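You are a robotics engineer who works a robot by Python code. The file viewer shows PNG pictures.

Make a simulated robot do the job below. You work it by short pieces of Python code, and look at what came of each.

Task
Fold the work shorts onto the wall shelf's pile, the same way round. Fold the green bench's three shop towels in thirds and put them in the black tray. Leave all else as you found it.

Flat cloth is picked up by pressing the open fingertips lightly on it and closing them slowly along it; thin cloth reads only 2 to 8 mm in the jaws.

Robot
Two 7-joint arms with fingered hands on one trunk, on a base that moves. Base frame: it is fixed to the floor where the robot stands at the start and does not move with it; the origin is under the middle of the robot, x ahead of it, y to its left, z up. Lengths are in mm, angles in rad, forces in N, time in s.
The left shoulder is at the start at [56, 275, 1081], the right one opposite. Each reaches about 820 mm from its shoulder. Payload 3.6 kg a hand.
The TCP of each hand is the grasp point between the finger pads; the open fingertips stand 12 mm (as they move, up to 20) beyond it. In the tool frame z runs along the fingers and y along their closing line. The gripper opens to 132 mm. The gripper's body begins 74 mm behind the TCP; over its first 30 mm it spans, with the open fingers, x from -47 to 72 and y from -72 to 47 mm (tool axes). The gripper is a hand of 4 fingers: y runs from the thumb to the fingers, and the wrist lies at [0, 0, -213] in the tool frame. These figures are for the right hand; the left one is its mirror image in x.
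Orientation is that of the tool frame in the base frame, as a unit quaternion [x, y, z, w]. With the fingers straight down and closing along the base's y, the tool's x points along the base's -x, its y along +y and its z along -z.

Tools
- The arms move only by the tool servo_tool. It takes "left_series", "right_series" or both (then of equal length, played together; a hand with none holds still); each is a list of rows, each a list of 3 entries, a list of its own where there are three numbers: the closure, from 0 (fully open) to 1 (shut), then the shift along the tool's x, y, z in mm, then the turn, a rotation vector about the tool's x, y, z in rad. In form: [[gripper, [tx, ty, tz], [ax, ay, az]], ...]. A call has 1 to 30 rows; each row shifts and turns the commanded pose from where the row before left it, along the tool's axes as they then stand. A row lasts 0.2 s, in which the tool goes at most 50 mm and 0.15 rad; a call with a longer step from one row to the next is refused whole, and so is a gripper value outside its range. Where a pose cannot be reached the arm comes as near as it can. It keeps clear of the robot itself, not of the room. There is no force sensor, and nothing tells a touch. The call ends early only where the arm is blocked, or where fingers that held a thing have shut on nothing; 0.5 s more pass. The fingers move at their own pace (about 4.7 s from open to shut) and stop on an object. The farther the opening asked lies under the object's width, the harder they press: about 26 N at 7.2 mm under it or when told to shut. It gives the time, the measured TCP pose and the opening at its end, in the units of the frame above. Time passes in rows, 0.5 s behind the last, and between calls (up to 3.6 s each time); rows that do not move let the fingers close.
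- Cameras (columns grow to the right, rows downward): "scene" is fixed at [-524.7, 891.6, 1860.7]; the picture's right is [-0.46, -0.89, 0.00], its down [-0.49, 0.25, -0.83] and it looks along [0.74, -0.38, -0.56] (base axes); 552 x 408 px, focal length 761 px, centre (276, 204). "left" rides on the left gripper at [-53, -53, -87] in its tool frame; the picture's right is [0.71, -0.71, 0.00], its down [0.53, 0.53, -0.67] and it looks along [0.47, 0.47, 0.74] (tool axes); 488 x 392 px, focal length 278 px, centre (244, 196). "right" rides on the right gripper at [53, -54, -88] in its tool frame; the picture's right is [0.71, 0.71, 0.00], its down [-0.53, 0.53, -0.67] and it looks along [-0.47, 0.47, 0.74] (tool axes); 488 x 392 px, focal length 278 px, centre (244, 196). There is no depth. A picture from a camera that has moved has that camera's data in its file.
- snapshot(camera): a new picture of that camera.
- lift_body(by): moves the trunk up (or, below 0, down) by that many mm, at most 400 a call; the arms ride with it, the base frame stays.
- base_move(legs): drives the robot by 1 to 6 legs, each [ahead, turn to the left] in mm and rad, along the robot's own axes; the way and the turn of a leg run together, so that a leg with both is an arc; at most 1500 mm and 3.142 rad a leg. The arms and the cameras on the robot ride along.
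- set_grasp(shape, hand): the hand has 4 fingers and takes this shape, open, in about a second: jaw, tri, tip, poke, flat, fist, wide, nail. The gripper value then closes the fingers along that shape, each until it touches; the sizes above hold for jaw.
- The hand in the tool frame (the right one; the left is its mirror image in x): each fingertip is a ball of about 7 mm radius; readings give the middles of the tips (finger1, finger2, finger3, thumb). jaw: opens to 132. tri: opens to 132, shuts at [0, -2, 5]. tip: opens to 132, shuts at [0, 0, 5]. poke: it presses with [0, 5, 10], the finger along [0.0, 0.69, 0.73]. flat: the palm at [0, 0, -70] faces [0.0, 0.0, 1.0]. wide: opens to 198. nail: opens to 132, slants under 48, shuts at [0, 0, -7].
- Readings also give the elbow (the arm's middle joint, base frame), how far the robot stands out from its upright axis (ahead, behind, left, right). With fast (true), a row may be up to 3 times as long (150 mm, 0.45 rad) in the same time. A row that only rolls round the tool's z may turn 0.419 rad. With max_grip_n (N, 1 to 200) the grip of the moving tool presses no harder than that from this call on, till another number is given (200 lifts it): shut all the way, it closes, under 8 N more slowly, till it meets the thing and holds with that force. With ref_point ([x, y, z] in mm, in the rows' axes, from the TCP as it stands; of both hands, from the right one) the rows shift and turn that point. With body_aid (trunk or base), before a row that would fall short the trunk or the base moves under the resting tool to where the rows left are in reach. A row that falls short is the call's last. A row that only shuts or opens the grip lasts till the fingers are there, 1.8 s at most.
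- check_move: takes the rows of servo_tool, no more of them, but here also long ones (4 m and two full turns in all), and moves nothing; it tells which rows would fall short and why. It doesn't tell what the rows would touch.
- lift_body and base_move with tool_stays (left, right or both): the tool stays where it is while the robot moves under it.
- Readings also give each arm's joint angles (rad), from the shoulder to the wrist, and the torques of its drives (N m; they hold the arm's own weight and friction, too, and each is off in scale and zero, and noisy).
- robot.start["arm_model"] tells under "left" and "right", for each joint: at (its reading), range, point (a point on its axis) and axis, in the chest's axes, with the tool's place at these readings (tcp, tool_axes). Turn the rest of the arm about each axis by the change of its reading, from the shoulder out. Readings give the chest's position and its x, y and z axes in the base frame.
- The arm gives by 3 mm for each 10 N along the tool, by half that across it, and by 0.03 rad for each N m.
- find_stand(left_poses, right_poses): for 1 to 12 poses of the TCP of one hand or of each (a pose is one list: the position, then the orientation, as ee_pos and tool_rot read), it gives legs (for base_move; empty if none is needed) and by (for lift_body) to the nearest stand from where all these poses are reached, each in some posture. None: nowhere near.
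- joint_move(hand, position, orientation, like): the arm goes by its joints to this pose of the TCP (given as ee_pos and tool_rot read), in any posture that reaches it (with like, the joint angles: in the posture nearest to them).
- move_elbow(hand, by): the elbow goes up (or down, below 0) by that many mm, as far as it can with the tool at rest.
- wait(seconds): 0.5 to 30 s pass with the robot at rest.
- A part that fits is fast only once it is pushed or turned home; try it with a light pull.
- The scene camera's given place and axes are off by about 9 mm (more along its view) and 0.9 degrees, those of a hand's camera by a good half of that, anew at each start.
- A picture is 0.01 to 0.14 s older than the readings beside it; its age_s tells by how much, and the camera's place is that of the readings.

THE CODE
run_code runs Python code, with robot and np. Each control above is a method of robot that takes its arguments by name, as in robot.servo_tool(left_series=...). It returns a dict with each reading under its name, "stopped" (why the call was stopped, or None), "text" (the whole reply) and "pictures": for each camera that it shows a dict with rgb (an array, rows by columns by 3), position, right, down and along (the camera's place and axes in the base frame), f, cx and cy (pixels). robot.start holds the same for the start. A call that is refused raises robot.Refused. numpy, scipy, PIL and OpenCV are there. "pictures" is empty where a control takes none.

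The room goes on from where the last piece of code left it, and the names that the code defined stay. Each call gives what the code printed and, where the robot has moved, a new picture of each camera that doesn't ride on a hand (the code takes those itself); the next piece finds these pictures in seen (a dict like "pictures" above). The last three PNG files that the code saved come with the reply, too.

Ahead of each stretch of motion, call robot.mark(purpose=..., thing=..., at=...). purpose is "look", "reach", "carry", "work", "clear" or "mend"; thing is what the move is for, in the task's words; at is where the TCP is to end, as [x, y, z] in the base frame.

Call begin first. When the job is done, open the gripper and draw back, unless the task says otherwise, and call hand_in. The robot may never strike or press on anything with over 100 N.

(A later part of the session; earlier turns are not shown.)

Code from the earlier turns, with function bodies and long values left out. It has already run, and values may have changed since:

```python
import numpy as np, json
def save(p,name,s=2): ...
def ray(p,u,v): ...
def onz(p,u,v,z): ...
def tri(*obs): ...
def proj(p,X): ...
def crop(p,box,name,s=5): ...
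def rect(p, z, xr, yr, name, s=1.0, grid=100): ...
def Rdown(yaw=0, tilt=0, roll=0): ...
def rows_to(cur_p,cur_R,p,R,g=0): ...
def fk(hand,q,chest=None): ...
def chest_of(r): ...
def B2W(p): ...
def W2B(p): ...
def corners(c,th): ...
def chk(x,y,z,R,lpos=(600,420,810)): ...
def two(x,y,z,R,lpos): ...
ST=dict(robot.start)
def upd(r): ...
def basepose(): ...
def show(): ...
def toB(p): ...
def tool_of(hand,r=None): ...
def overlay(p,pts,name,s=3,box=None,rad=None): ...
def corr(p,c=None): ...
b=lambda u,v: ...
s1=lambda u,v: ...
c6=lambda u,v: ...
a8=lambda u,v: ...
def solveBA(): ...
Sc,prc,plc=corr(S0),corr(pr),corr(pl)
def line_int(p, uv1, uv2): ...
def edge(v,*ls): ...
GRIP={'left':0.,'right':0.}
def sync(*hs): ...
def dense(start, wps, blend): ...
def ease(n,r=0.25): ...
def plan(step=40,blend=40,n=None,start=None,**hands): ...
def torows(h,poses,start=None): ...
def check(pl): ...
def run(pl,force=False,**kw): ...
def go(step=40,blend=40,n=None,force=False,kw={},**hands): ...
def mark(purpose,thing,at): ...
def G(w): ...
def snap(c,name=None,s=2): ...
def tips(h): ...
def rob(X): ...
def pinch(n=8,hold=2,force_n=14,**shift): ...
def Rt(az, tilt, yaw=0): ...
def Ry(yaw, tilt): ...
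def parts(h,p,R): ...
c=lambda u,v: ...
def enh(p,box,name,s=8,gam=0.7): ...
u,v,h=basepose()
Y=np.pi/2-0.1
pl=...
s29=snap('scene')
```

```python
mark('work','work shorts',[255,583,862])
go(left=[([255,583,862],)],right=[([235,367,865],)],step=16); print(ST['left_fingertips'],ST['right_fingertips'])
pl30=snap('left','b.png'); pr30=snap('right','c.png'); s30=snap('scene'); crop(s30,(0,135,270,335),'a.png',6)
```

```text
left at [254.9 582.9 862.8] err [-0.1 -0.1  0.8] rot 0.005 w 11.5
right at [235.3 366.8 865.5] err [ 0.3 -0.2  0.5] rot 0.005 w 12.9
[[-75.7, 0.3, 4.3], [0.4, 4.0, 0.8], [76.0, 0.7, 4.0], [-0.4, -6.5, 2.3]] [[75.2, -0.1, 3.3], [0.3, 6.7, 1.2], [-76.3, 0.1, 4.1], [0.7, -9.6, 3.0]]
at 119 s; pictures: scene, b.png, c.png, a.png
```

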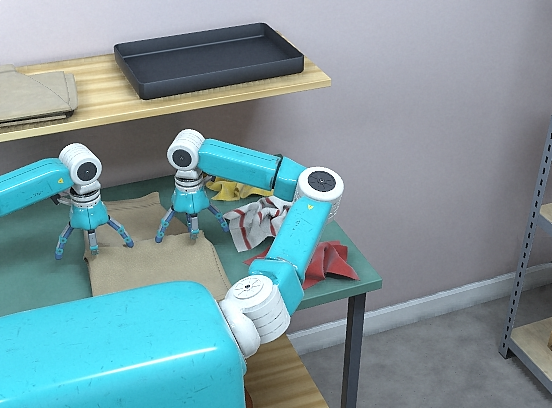

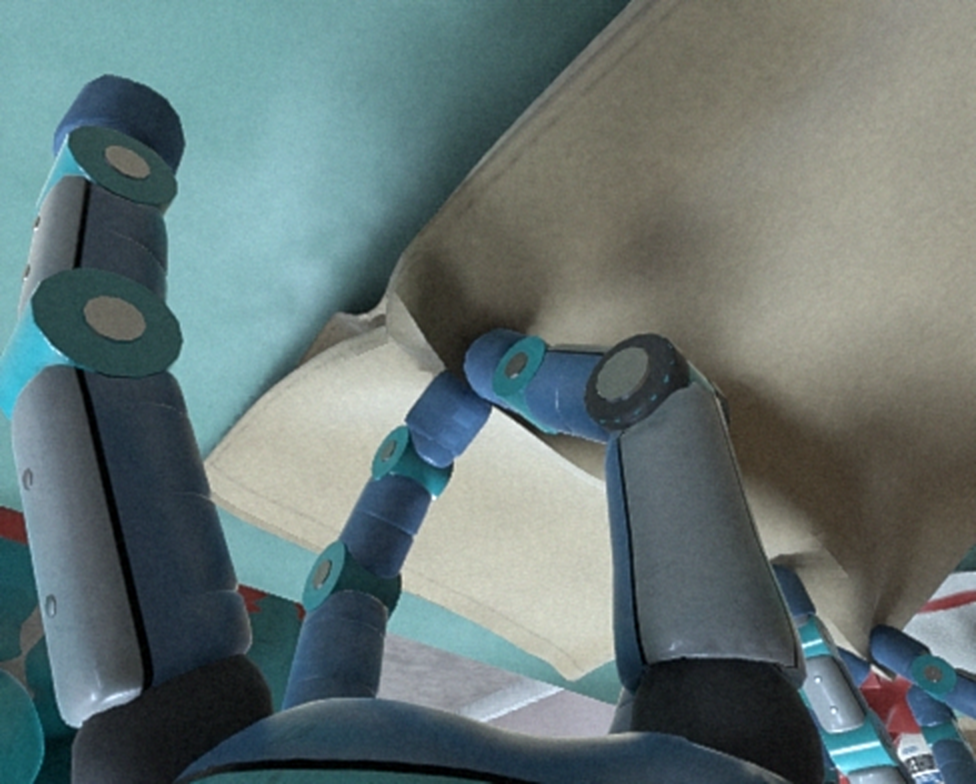

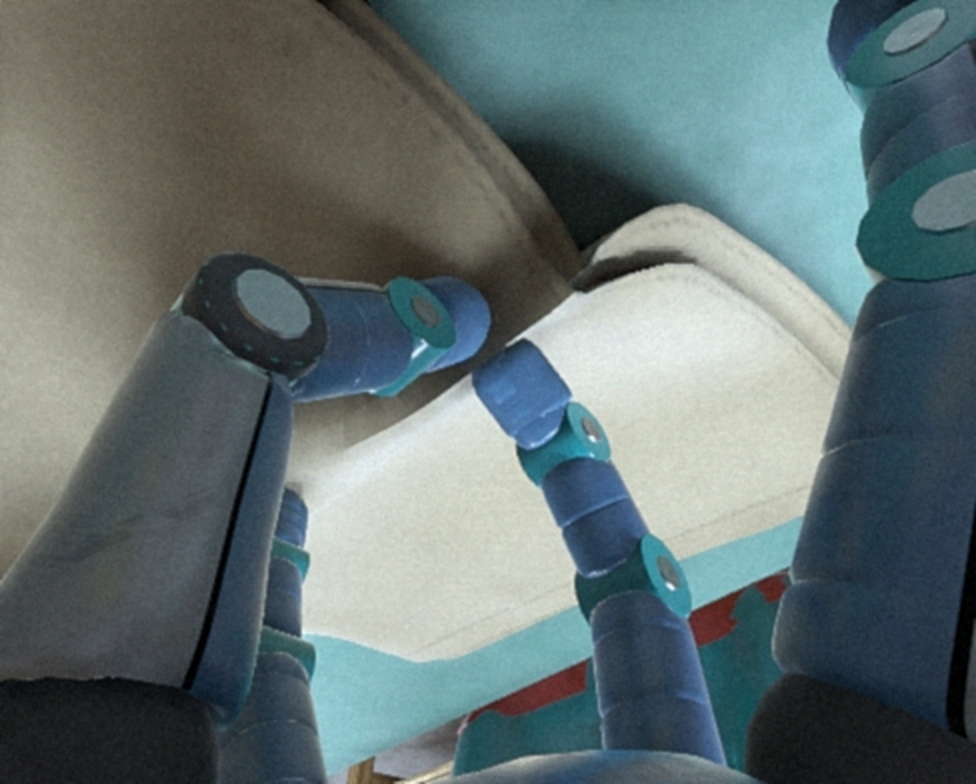

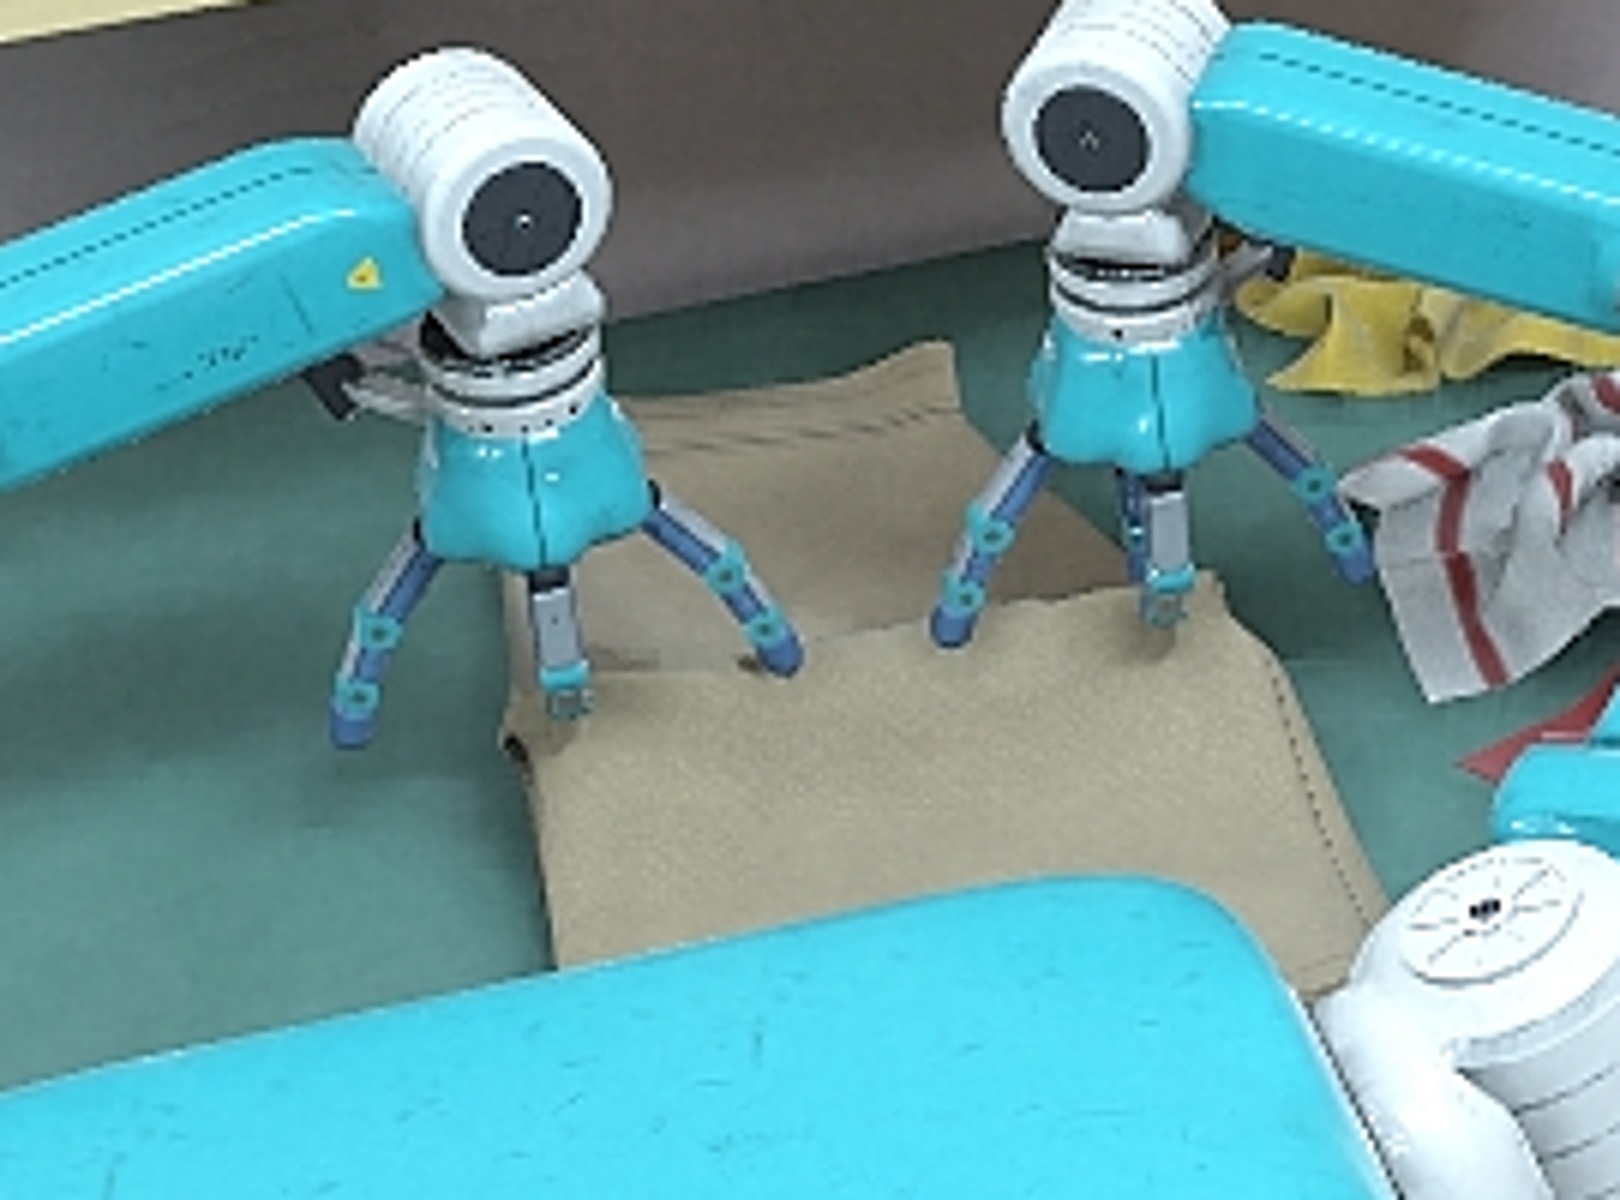

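```python
Y=np.pi/2
mark('carry','work shorts',[170,610,1125])
pl=plan(left=[([205,585,905],Ry(Y-0.07,0.12)),([175,595,1010],Ry(Y-0.03,0.45)),([170,612,1125],Ry(Y,0.75))],
        right=[([192,369,907],Ry(Y-0.07,0.12)),([172,379,1011],Ry(Y-0.03,0.45)),([170,395,1126],Ry(Y,0.75))],step=26,blend=30)
run(pl); show(); print(ST['left_fingertips'],ST['right_fingertips'])
pl31=snap('left','b.png'); pr31=snap('right','c.png'); s31=snap('scene'); crop(s31,(0,135,270,335),'a.png',6)
```

```text
left at [ 169.8  612.1 1125.3] err [-0.2  0.1  0.3] rot 0.005 w 11.2
right at [ 169.6  395.8 1126. ] err [-0.4  0.8 -0. ] rot 0.006 w 12.6
t 122.8 base [-2.29596e+02  6.40350e+02 -4.90000e-02] chest [-197.  638.  958.] travel [-234.0, 441.0]
left [ 169.8  612.1 1125.3] w 11.2 q [2.553, 0.644, -1.257, 1.653, -1.442, 1.751, 1.62] sh [-148.  907.  989.] elb [  51.  897. 1231.] wr [  24.  613. 1282.]
right [ 169.6  395.8 1126. ] w 12.6 q [2.164, 1.325, -0.885, 2.058, 1.721, -1.819, -1.92] sh [-171.  362.  983.] elb [ -16.  145. 1147.] wr [  23.  397. 1284.]
[[-75.7, 0.3, 4.3], [0.4, 4.0, 0.8], [76.0, 0.7, 4.0], [0.3, -6.1, 1.1]] [[75.2, -0.1, 3.3], [-0.4, 5.1, 1.3], [-76.3, 0.1, 4.1], [0.7, -9.6, 3.0]]
at 124 s; pictures: scene, b.png, c.png, a.png
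```

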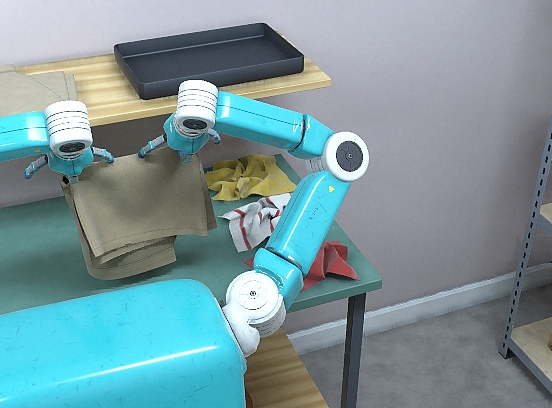

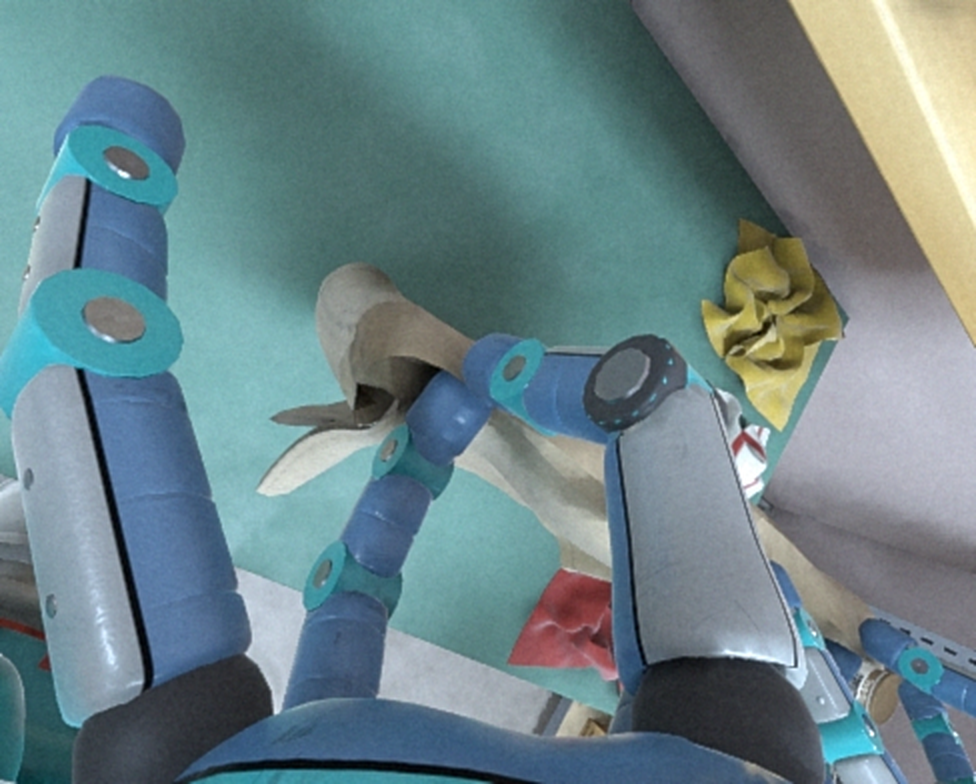

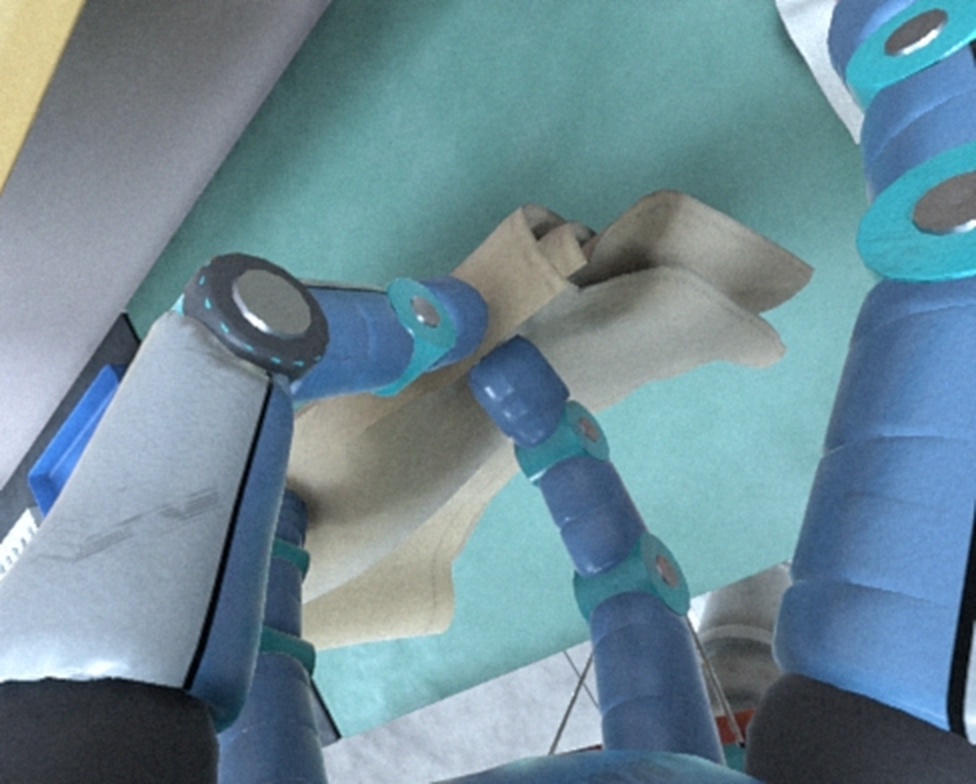

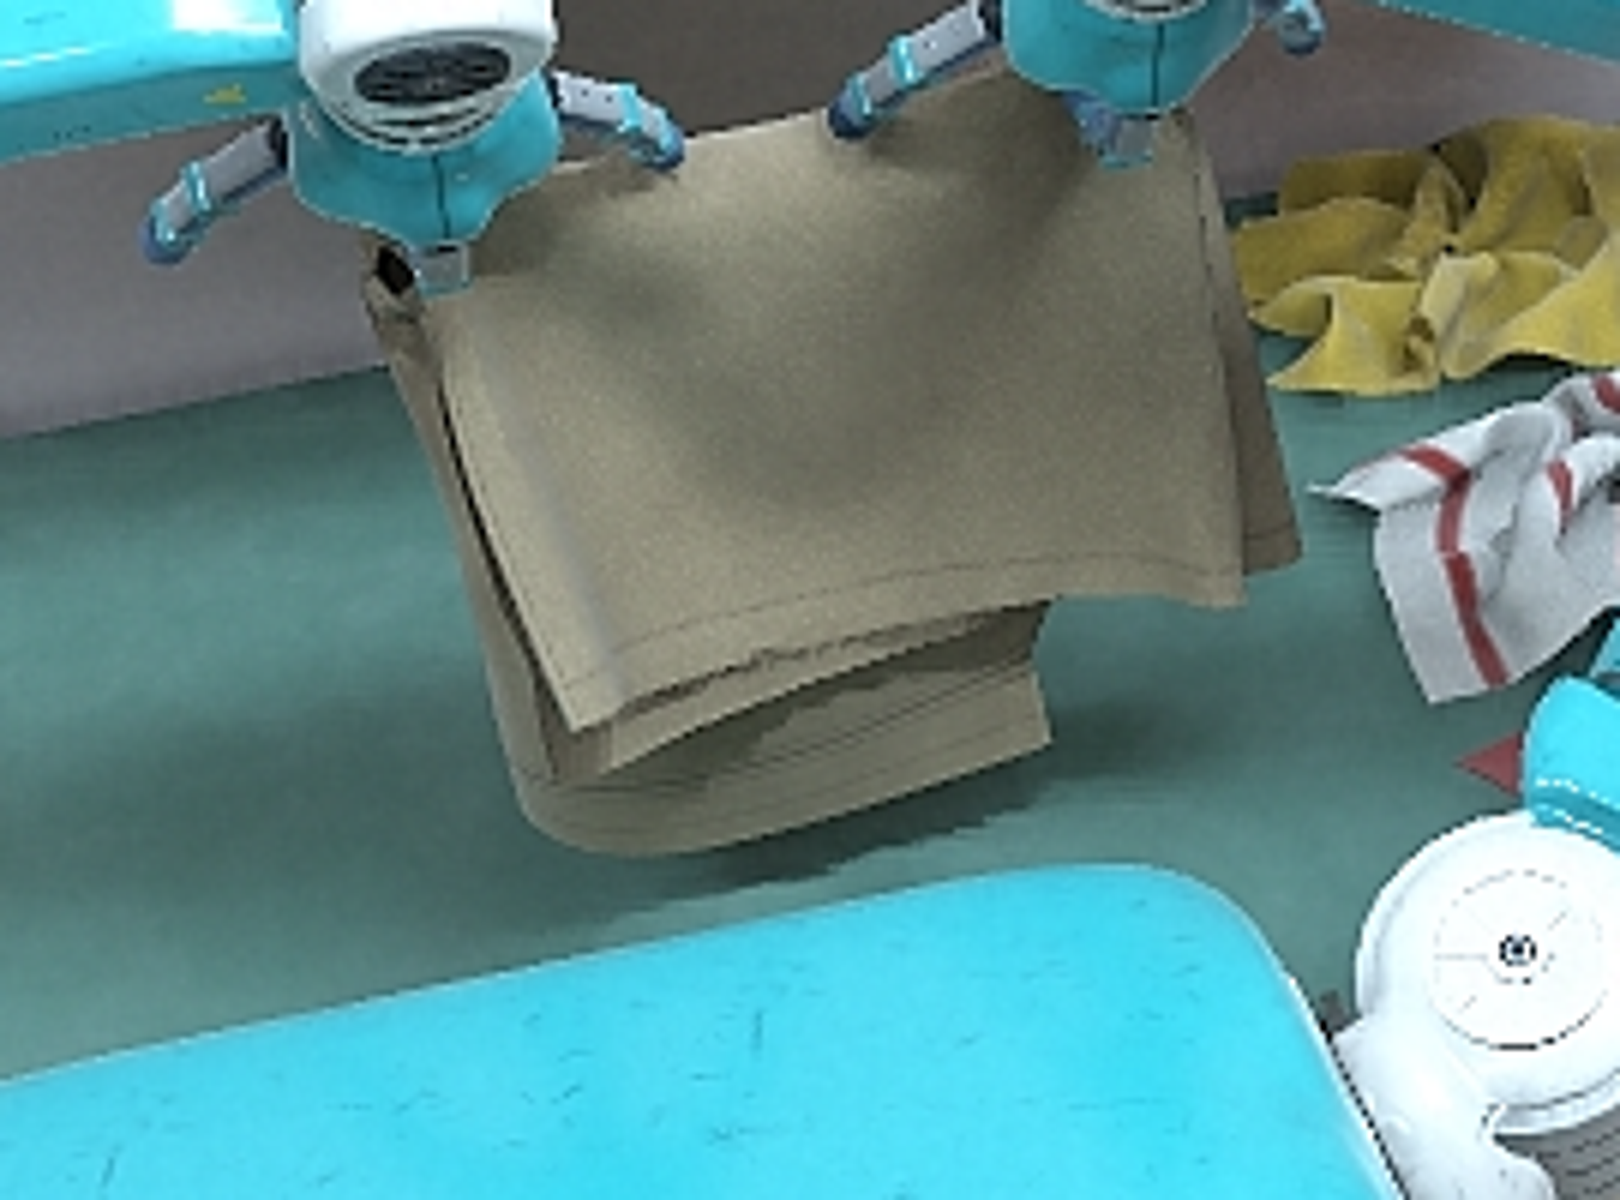

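```python
mark('carry','work shorts',[170,612,1515])
upd(robot.lift_body(by=390)); sync(); show()
u,v,h=basepose()
mark('carry','work shorts',[170,665,1515])
upd(robot.base_move(legs=[[0,0.085-h]])); sync(); show(); print(ST['chest axes'],ST['left_fingertips'],ST['right_fingertips'])
pl32=snap('left','b.png'); pr32=snap('right','c.png'); s32=snap('scene')
```

```text
t 129.4 base [-2.29596e+02  6.40350e+02 -4.90000e-02] chest [-229.  639. 1346.] travel [-624.0, 51.0]
left [ 170.   611.4 1514.4] w 11.2 q [2.314, 0.583, -1.187, 1.581, -1.543, 1.772, 1.548] sh [-181.  909. 1380.] elb [  37.  893. 1604.] wr [  23.  611. 1671.]
right [ 169.9  395.9 1516.1] w 12.6 q [1.799, 1.141, -0.651, 1.979, 1.553, -1.943, -1.981] sh [-204.  362. 1371.] elb [  -4.  162. 1506.] wr [  23.  397. 1672.]
t 131.2 base [-2.32526e+02  6.29696e+02  9.10000e-02] chest [-229.  633. 1346.] travel [-624.0, 52.0]
left [ 170.5  659.7 1515.3] w 11.2 q [2.316, 0.583, -1.187, 1.578, -1.543, 1.772, 1.543] sh [-218.  907. 1380.] elb [   0.  920. 1605.] wr [  25.  640. 1672.]
right [ 200.   445.5 1515.9] w 12.6 q [1.796, 1.145, -0.648, 1.977, 1.555, -1.937, -1.991] sh [-167.  362. 1371.] elb [  58.  189. 1505.] wr [  54.  425. 1673.]
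[[0.9999, -0.0172, -0.0016], [0.0172, 0.9999, 0.0002], [0.0016, -0.0003, 1.0]] [[-75.7, 0.3, 4.3], [0.4, 4.0, 0.8], [76.0, 0.7, 4.0], [-0.3, -5.8, 2.0]] [[75.2, -0.1, 3.3], [-0.4, 5.1, 1.3], [-76.3, 0.1, 4.1], [0.7, -9.6, 3.0]]
at 132 s; pictures: scene, b.png, c.png
```

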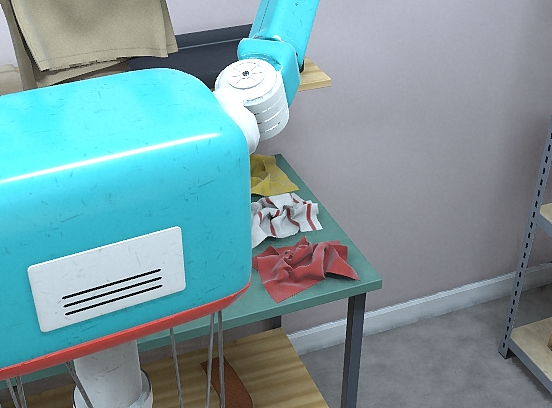

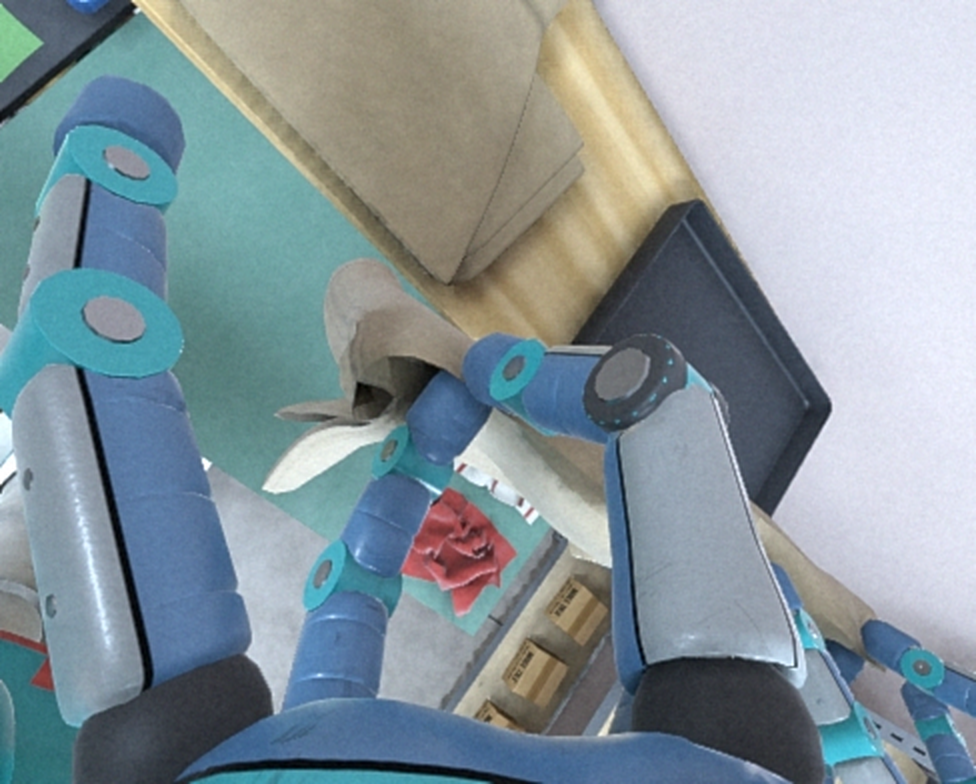

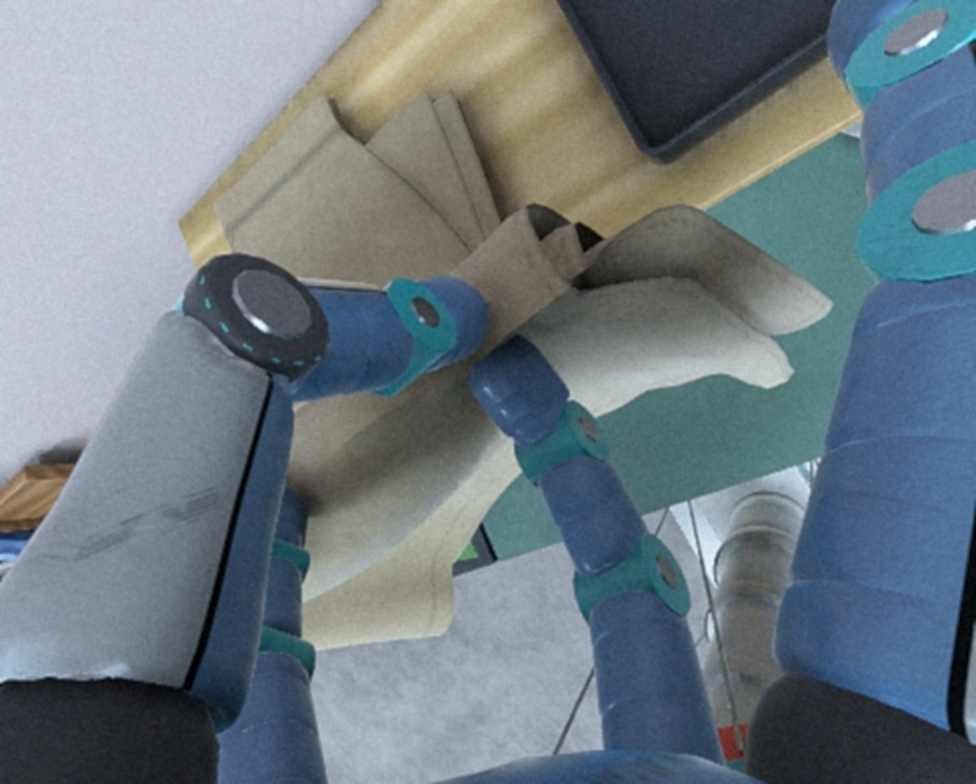

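```python
for n,a,b in [('hem',(584,145),(424,90)),('waistlow',(545,33),(338,124))]:
    print(n,tri((pl32,a[0]/2,a[1]/2),(pr32,b[0]/2,b[1]/2)))
print('FR',onz(pl32,452/2,282/2,1180).round(),'waist R',onz(pr32,324/2,97/2,1181).round(),'waist L',onz(pr32,213/2,205/2,1181).round())
print('tray',onz(pr32,660/2,163/2,1158).round(),tri((pl32,700/2,200/2),(Sc,342/3,135/3)),tri((pl32,832/2,405/2),(Sc,795/3,68/3)),tri((pr32,650/2,152/2),(Sc,422/3,250/3)))
c=lambda u,v:(u/6,135+v/6)
for z in (835,845,855,865): print(z,[onz(s31,*c(*q),z).round()[:2] for q in [(1050,742),(850,810),(620,853),(520,810)]])
for z in (915,925,935): print('hem',z,[onz(s31,*c(*q),z).round()[:2] for q in [(1243,603),(1300,560),(900,625),(575,730),(560,778)]])
print('hem corners',tri((s31,*c(1243,603)),(pr31,783/2,352/2)),tri((s31,*c(1300,560)),(pr31,814/2,270/2)),tri((s31,*c(575,730)),(pl31,258/2,492/2)),tri((s31,*c(560,778)),(pl31,272/2,420/2)))
rect(pl32,1181,(250,650),(400,950),'a.png',2,grid=50); rect(pr32,1181,(250,650),(400,950),'b.png',2,grid=50)
```

```text
hem (array([ 493.8,  569.7, 1179.2]), [1.2, 1.2])
waistlow (array([ 527.2,  663.4, 1179.9]), [0.3, 0.3])
FR [ 305.  580. 1180.] waist R [ 558.  665. 1181.] waist L [ 565.  859. 1181.]
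tray [ 328.  430. 1158.] (array([ 565.2,  439.4, 1193.6]), [0.7, 0.7]) (array([ 590.6,   57.9, 1184.5]), [1.7, 1.7]) (array([ 325.9,  431.3, 1198.2]), [1.2, 1.2])
835 [array([192., 423.]), array([180., 500.]), array([185., 582.]), array([223., 611.])]
845 [array([179., 426.]), array([167., 502.]), array([173., 583.]), array([210., 612.])]
855 [array([166., 428.]), array([154., 504.]), array([160., 584.]), array([197., 613.])]
865 [array([154., 431.]), array([142., 506.]), array([147., 585.]), array([184., 613.])]
hem 915 [array([142., 360.]), array([160., 334.]), array([174., 476.]), array([155., 593.]), array([131., 602.])]
hem 925 [array([129., 364.]), array([146., 338.]), array([160., 478.]), array([142., 594.]), array([118., 604.])]
hem 935 [array([116., 368.]), array([133., 341.]), array([147., 481.]), array([128., 595.]), array([105., 605.])]
hem corners (array([132.8, 363.3, 922.3]), [0.3, 0.3]) (array([157.4, 333.8, 916.8]), [0.6, 0.6]) (array([ 98. , 596.9, 958.1]), [1.1, 1.1]) (array([126.9, 601.7, 918.3]), [1.1, 1.1])
at 132 s; pictures: a.png, b.png
```

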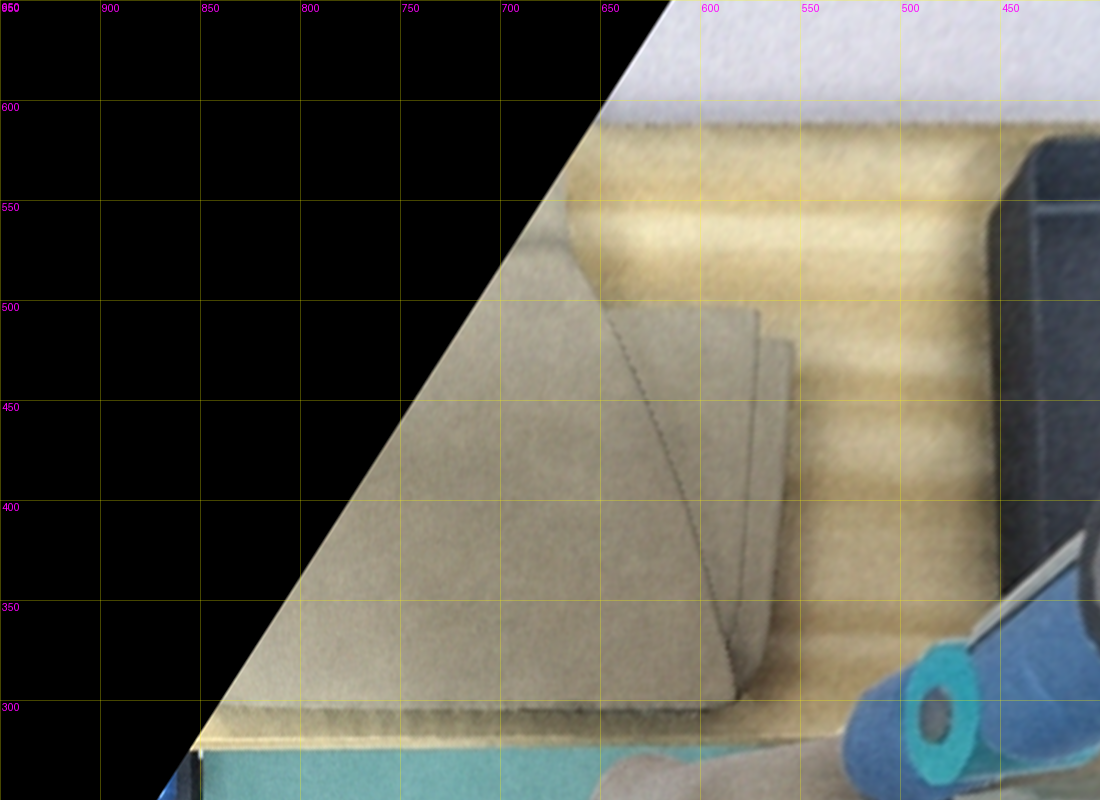

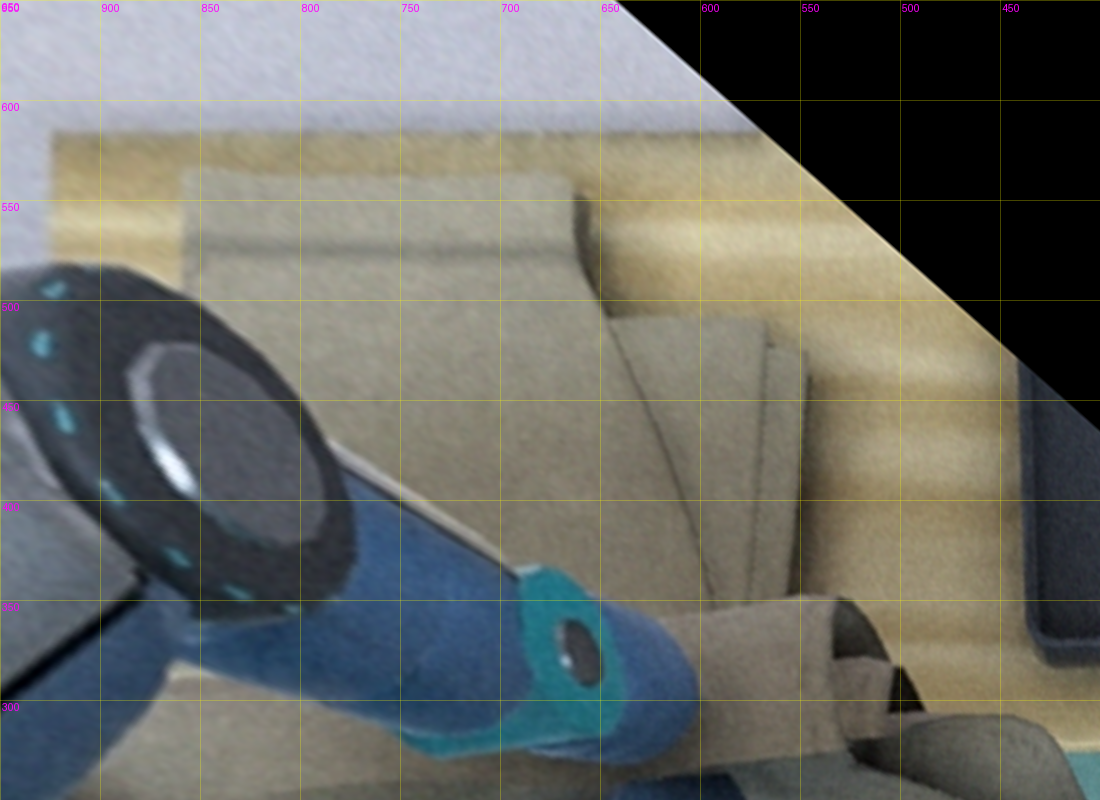

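```python
mark('carry','work shorts',[556,836,1480])
pl=plan(left=[([360,800,1512],Ry(Y,1.15)),([535,836,1500],Ry(Y-0.02,1.42)),([556,836,1478],Ry(Y-0.02,1.45))],
        right=[([368,584,1512],Ry(Y+0.1,1.15)),([535,620,1500],Ry(Y+0.15,1.42)),([556,620,1478],Ry(Y+0.17,1.45))],step=36,blend=40)
print(check(pl))
run(pl); show(); print(ST['left_fingertips'],ST['right_fingertips'])
robot.wait(seconds=0.5) if False else None
pl33=snap('left','b.png'); pr33=snap('right','c.png'); s33=snap('scene'); crop(s33,(0,0,150,120),'a.png',8)
```

```text
every row is in reach
left at [ 556.3  836.3 1477.8] err [ 0.3  0.3 -0.2] rot 0.003 w 9.8
right at [ 555.7  619.2 1478. ] err [-0.3 -0.8 -0. ] rot 0.007 w 12.6
t 137.1 base [-2.32526e+02  6.29696e+02  9.10000e-02] chest [-228.  633. 1346.] travel [-624.0, 52.0]
left [ 556.3  836.3 1477.8] w 9.8 q [1.787, 0.545, -1.374, 0.785, -2.438, 0.579, 1.087] sh [-213.  910. 1371.] elb [  85.  960. 1454.] wr [ 344.  841. 1505.]
right [ 555.7  619.2 1478. ] w 12.6 q [1.745, 0.426, -1.148, 0.808, 0.51, -0.761, -2.066] sh [-166.  361. 1370.] elb [ 139.  395. 1437.] wr [ 346.  584. 1507.]
[[-75.7, 0.3, 4.3], [0.4, 4.9, 1.5], [76.0, 0.7, 4.0], [-0.4, -4.9, 1.2]] [[75.2, -0.1, 3.3], [-0.4, 5.1, 1.3], [-76.3, 0.1, 4.1], [0.7, -9.6, 3.0]]
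at 138 s; pictures: scene, b.png, c.png, a.png
```

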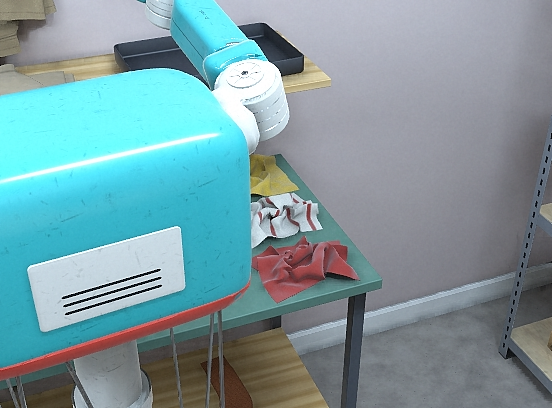

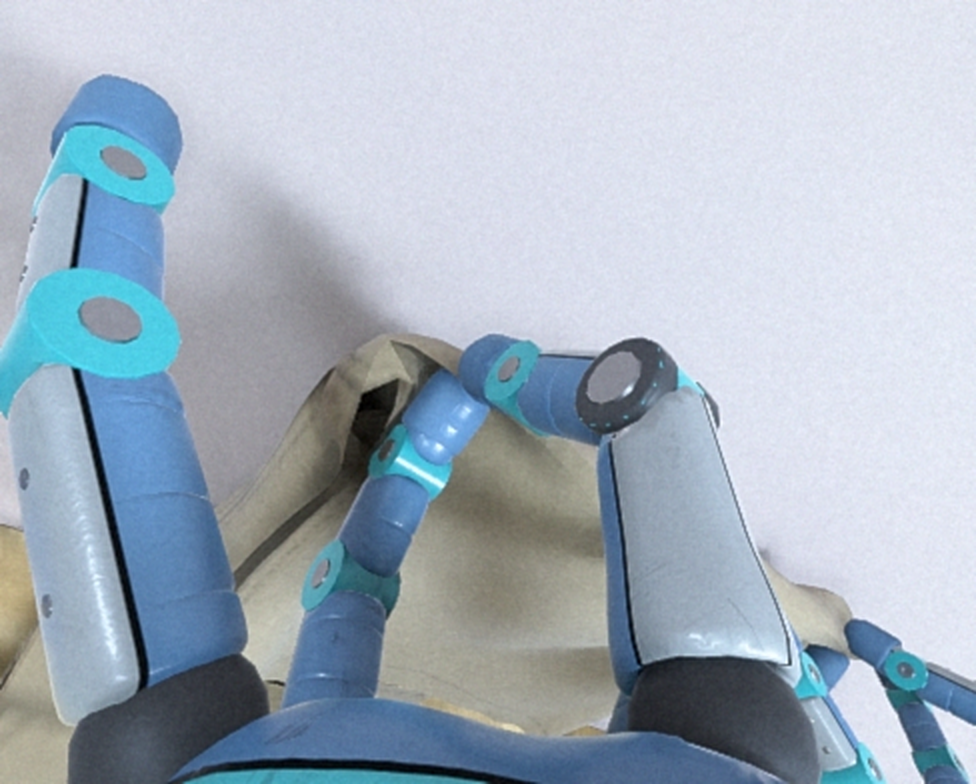

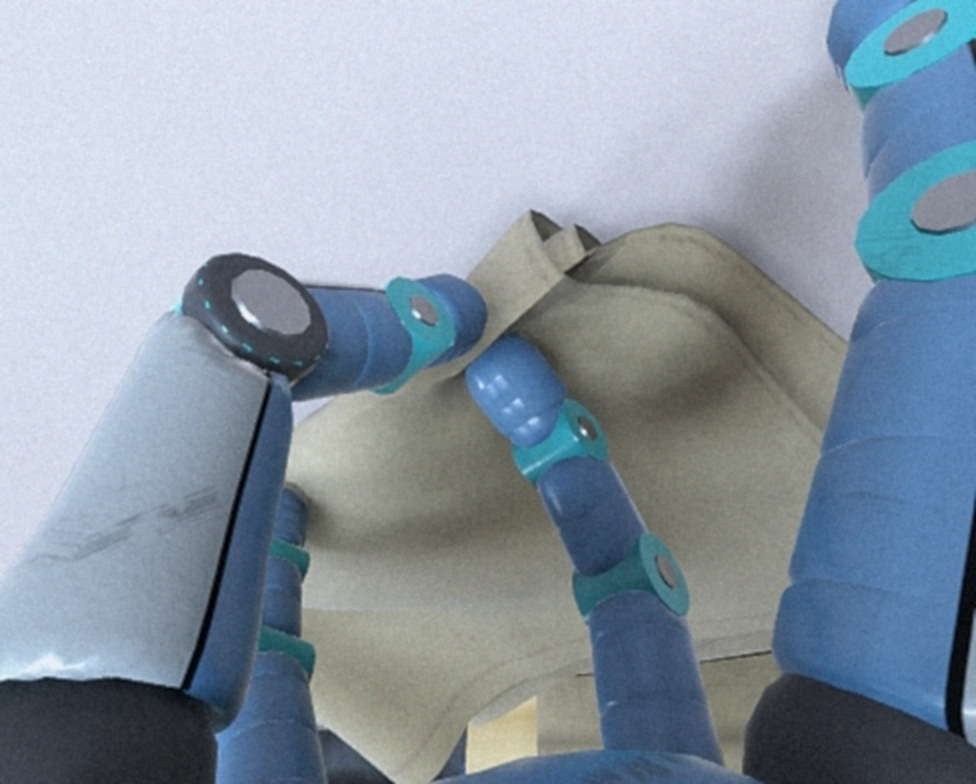

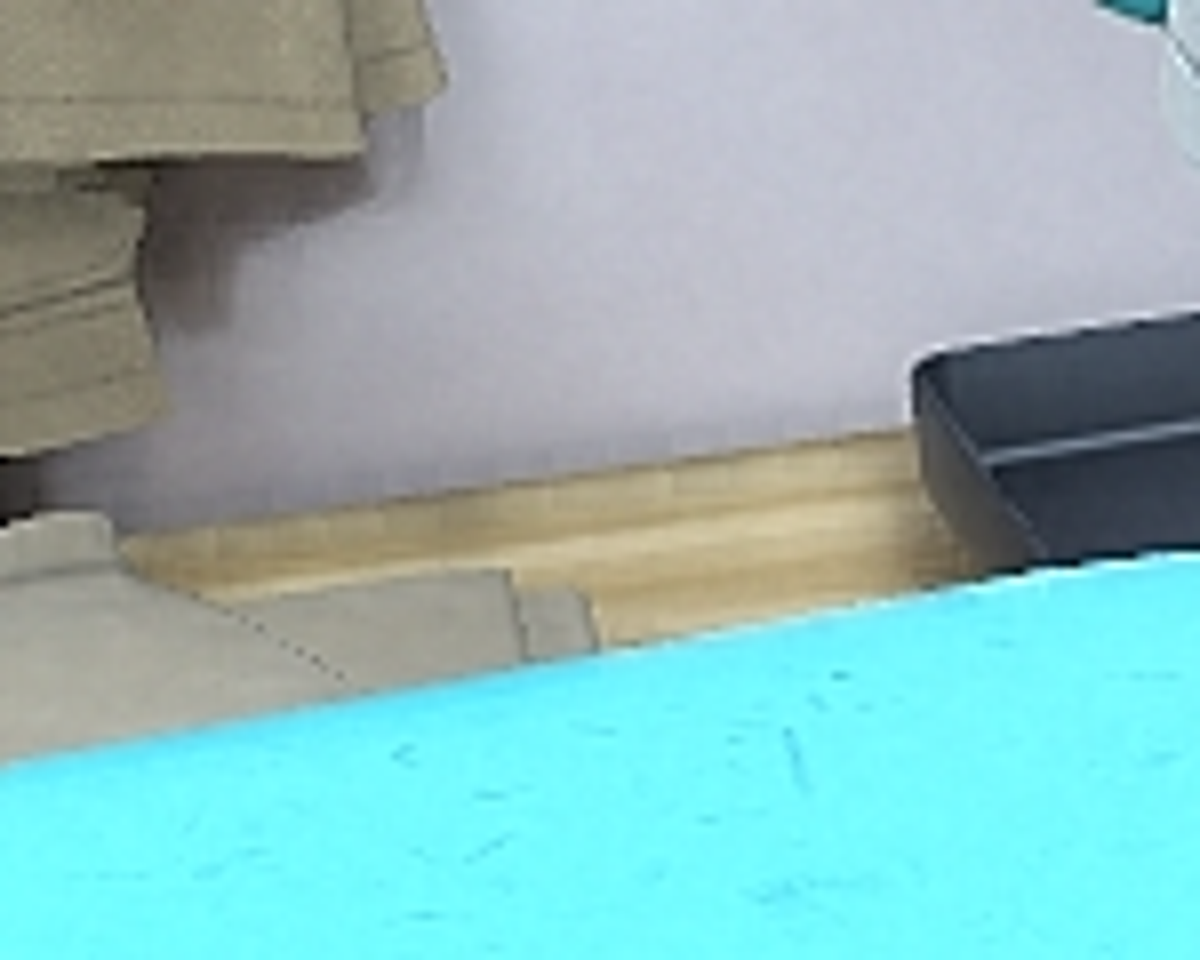

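```python
for z in (1195,1205,1215): print(z,onz(s33,168/8,412/8,z).round(),onz(s33,0,455/8,z).round(),'hem',onz(s33,362/8,152/8,z+70).round(),onz(s33,447/8,85/8,z+70).round())
mark('carry','work shorts',[522,836,1392])
pl=plan(left=[([543,836,1445],Ry(Y-0.02,1.4)),([522,836,1392],Ry(Y-0.02,1.3))],
        right=[([543,620,1445],Ry(Y+0.15,1.4)),([522,620,1392],Ry(Y+0.13,1.3))],step=18,blend=10)
run(pl); print(ST['left_fingertips'],ST['right_fingertips'])
pl34=snap('left','b.png'); pr34=snap('right','c.png'); s34=snap('scene'); crop(s34,(0,0,150,120),'a.png',8)
```

```text
1195 [ 599.  644. 1195.] [ 584.  691. 1195.] hem [ 591.  580. 1265.] [ 638.  550. 1265.]
1205 [ 573.  645. 1205.] [ 559.  691. 1205.] hem [ 563.  582. 1275.] [ 609.  553. 1275.]
1215 [ 547.  646. 1215.] [ 533.  691. 1215.] hem [ 534.  584. 1285.] [ 579.  555. 1285.]
left at [ 522.   835.7 1393. ] err [ 0.  -0.3  1. ] rot 0.002 w 9.8
right at [ 521.3  619.5 1392.5] err [-0.7 -0.5  0.5] rot 0.002 w 12.6
[[-75.7, 0.3, 4.3], [0.4, 4.9, 1.5], [76.0, 0.7, 4.0], [-0.4, -4.9, 1.2]] [[75.2, -0.1, 3.3], [-0.4, 5.1, 1.3], [-76.3, 0.1, 4.1], [0.7, -9.6, 3.0]]
at 142 s; pictures: scene, b.png, c.png, a.png
```

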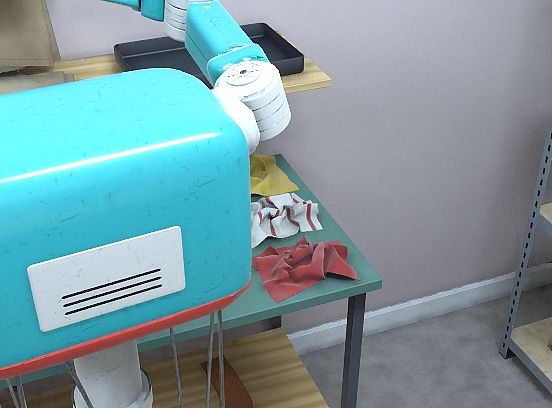

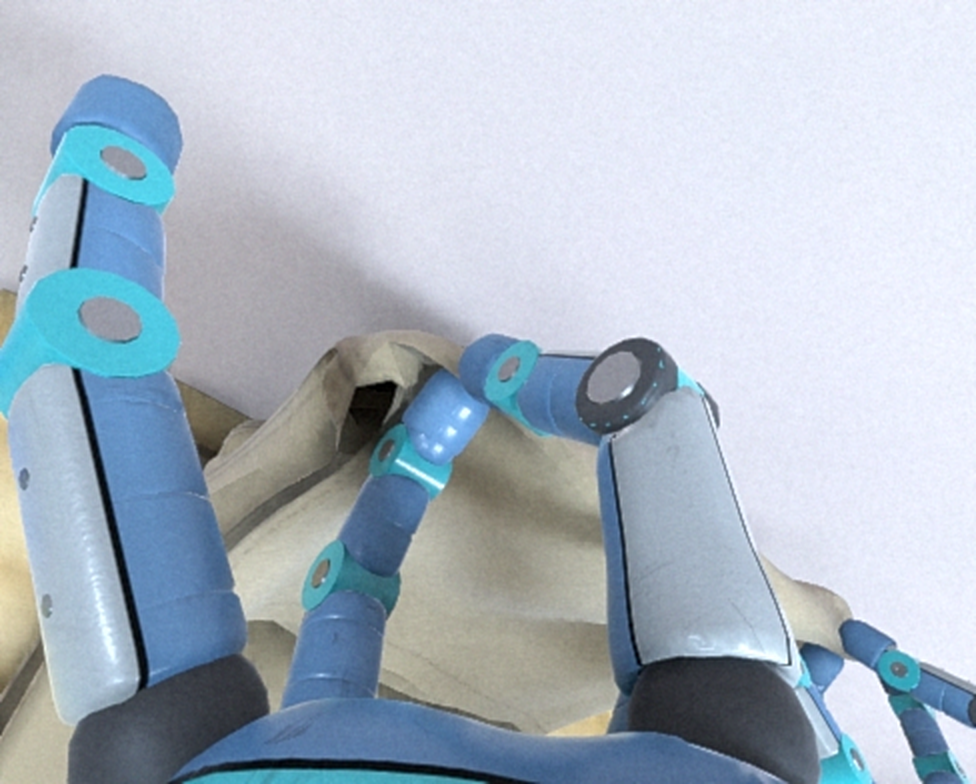

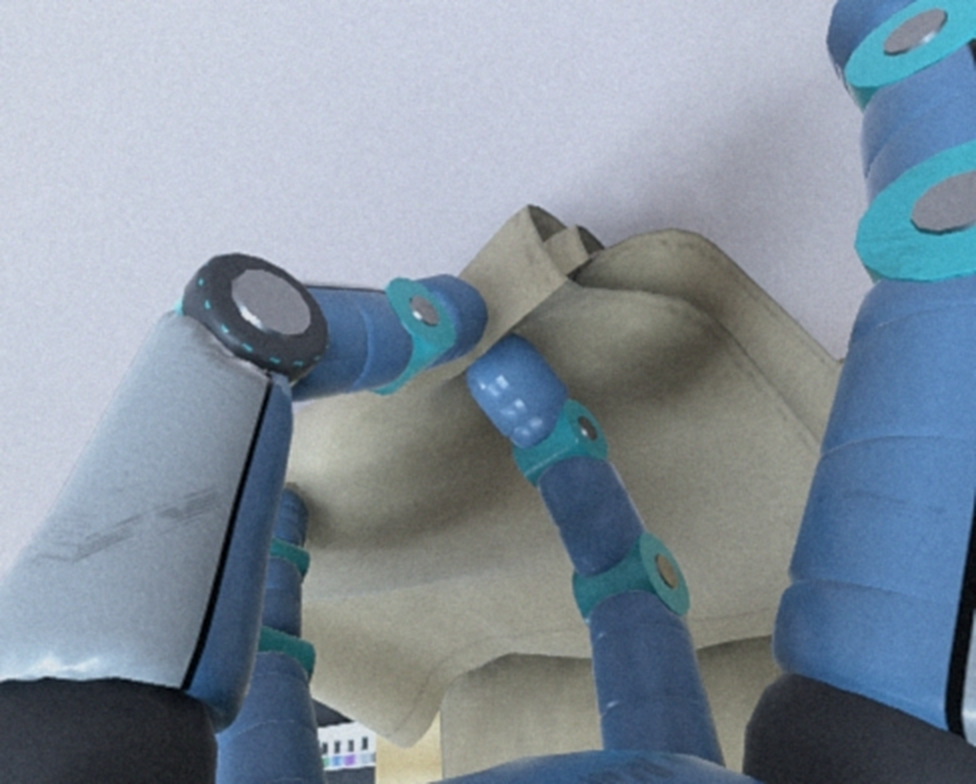

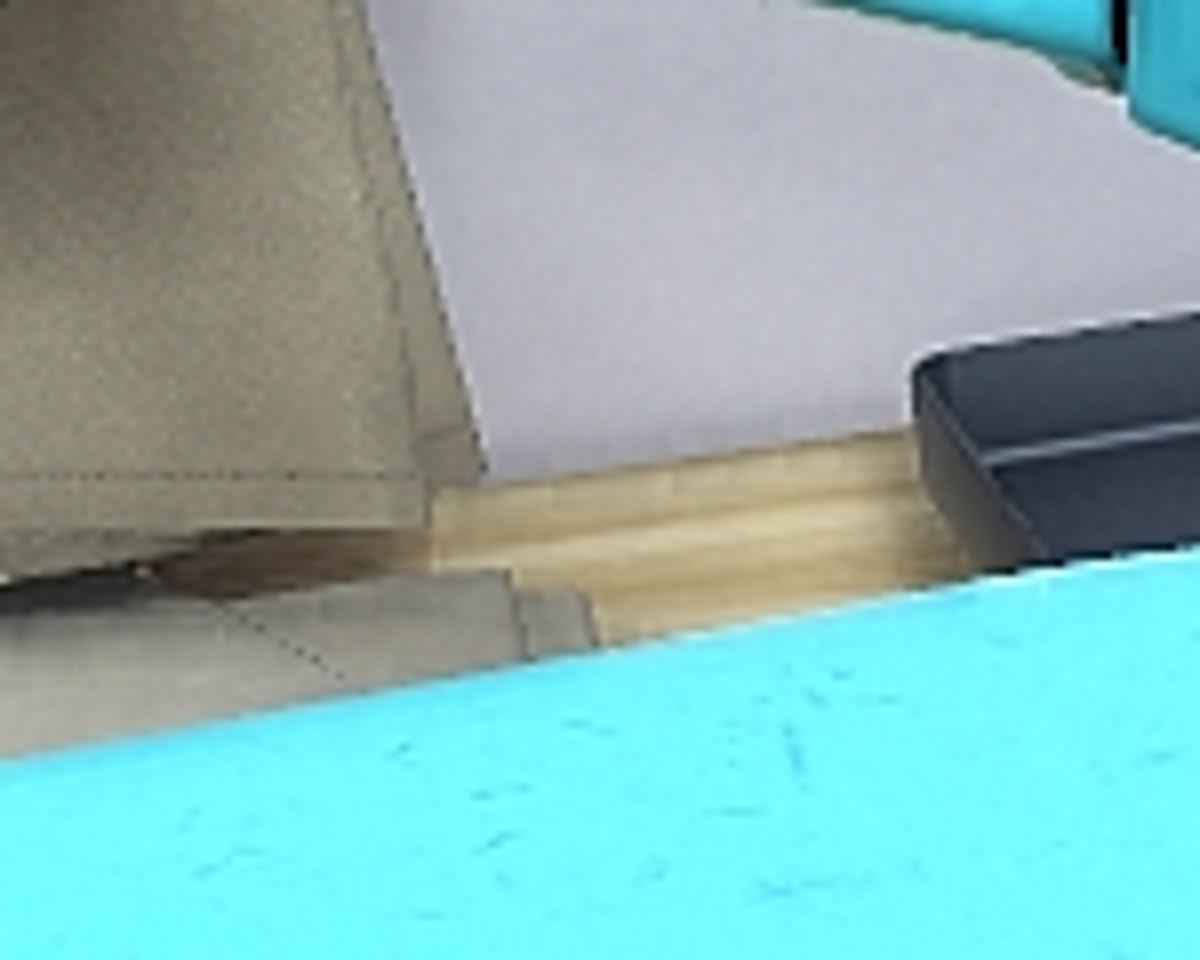

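```python
mark('carry','work shorts',[440,836,1352])
pl=plan(left=[([512,836,1376],Ry(Y-0.02,1.27)),([440,836,1352],Ry(Y-0.02,1.15))],
        right=[([512,620,1378],Ry(Y+0.12,1.27)),([440,620,1356],Ry(Y+0.08,1.15))],step=18,blend=10)
run(pl); print(ST['left_fingertips'],ST['right_fingertips'])
pl35=snap('left','b.png'); pr35=snap('right','c.png'); s35=snap('scene'); crop(s35,(0,0,150,120),'a.png',8)
```

```text
left at [ 440.   835.9 1352.1] err [-0.  -0.1  0.1] rot 0.002 w 9.5
right at [ 439.5  619.9 1356.4] err [-0.5 -0.1  0.4] rot 0.005 w 12.6
[[-75.7, 0.3, 4.3], [0.4, 4.9, 1.5], [76.0, 0.7, 4.0], [-0.4, -4.9, 1.2]] [[75.2, -0.1, 3.3], [-0.4, 5.1, 1.3], [-76.3, 0.1, 4.1], [0.7, -9.6, 3.0]]
at 144 s; pictures: scene, b.png, c.png, a.png
```

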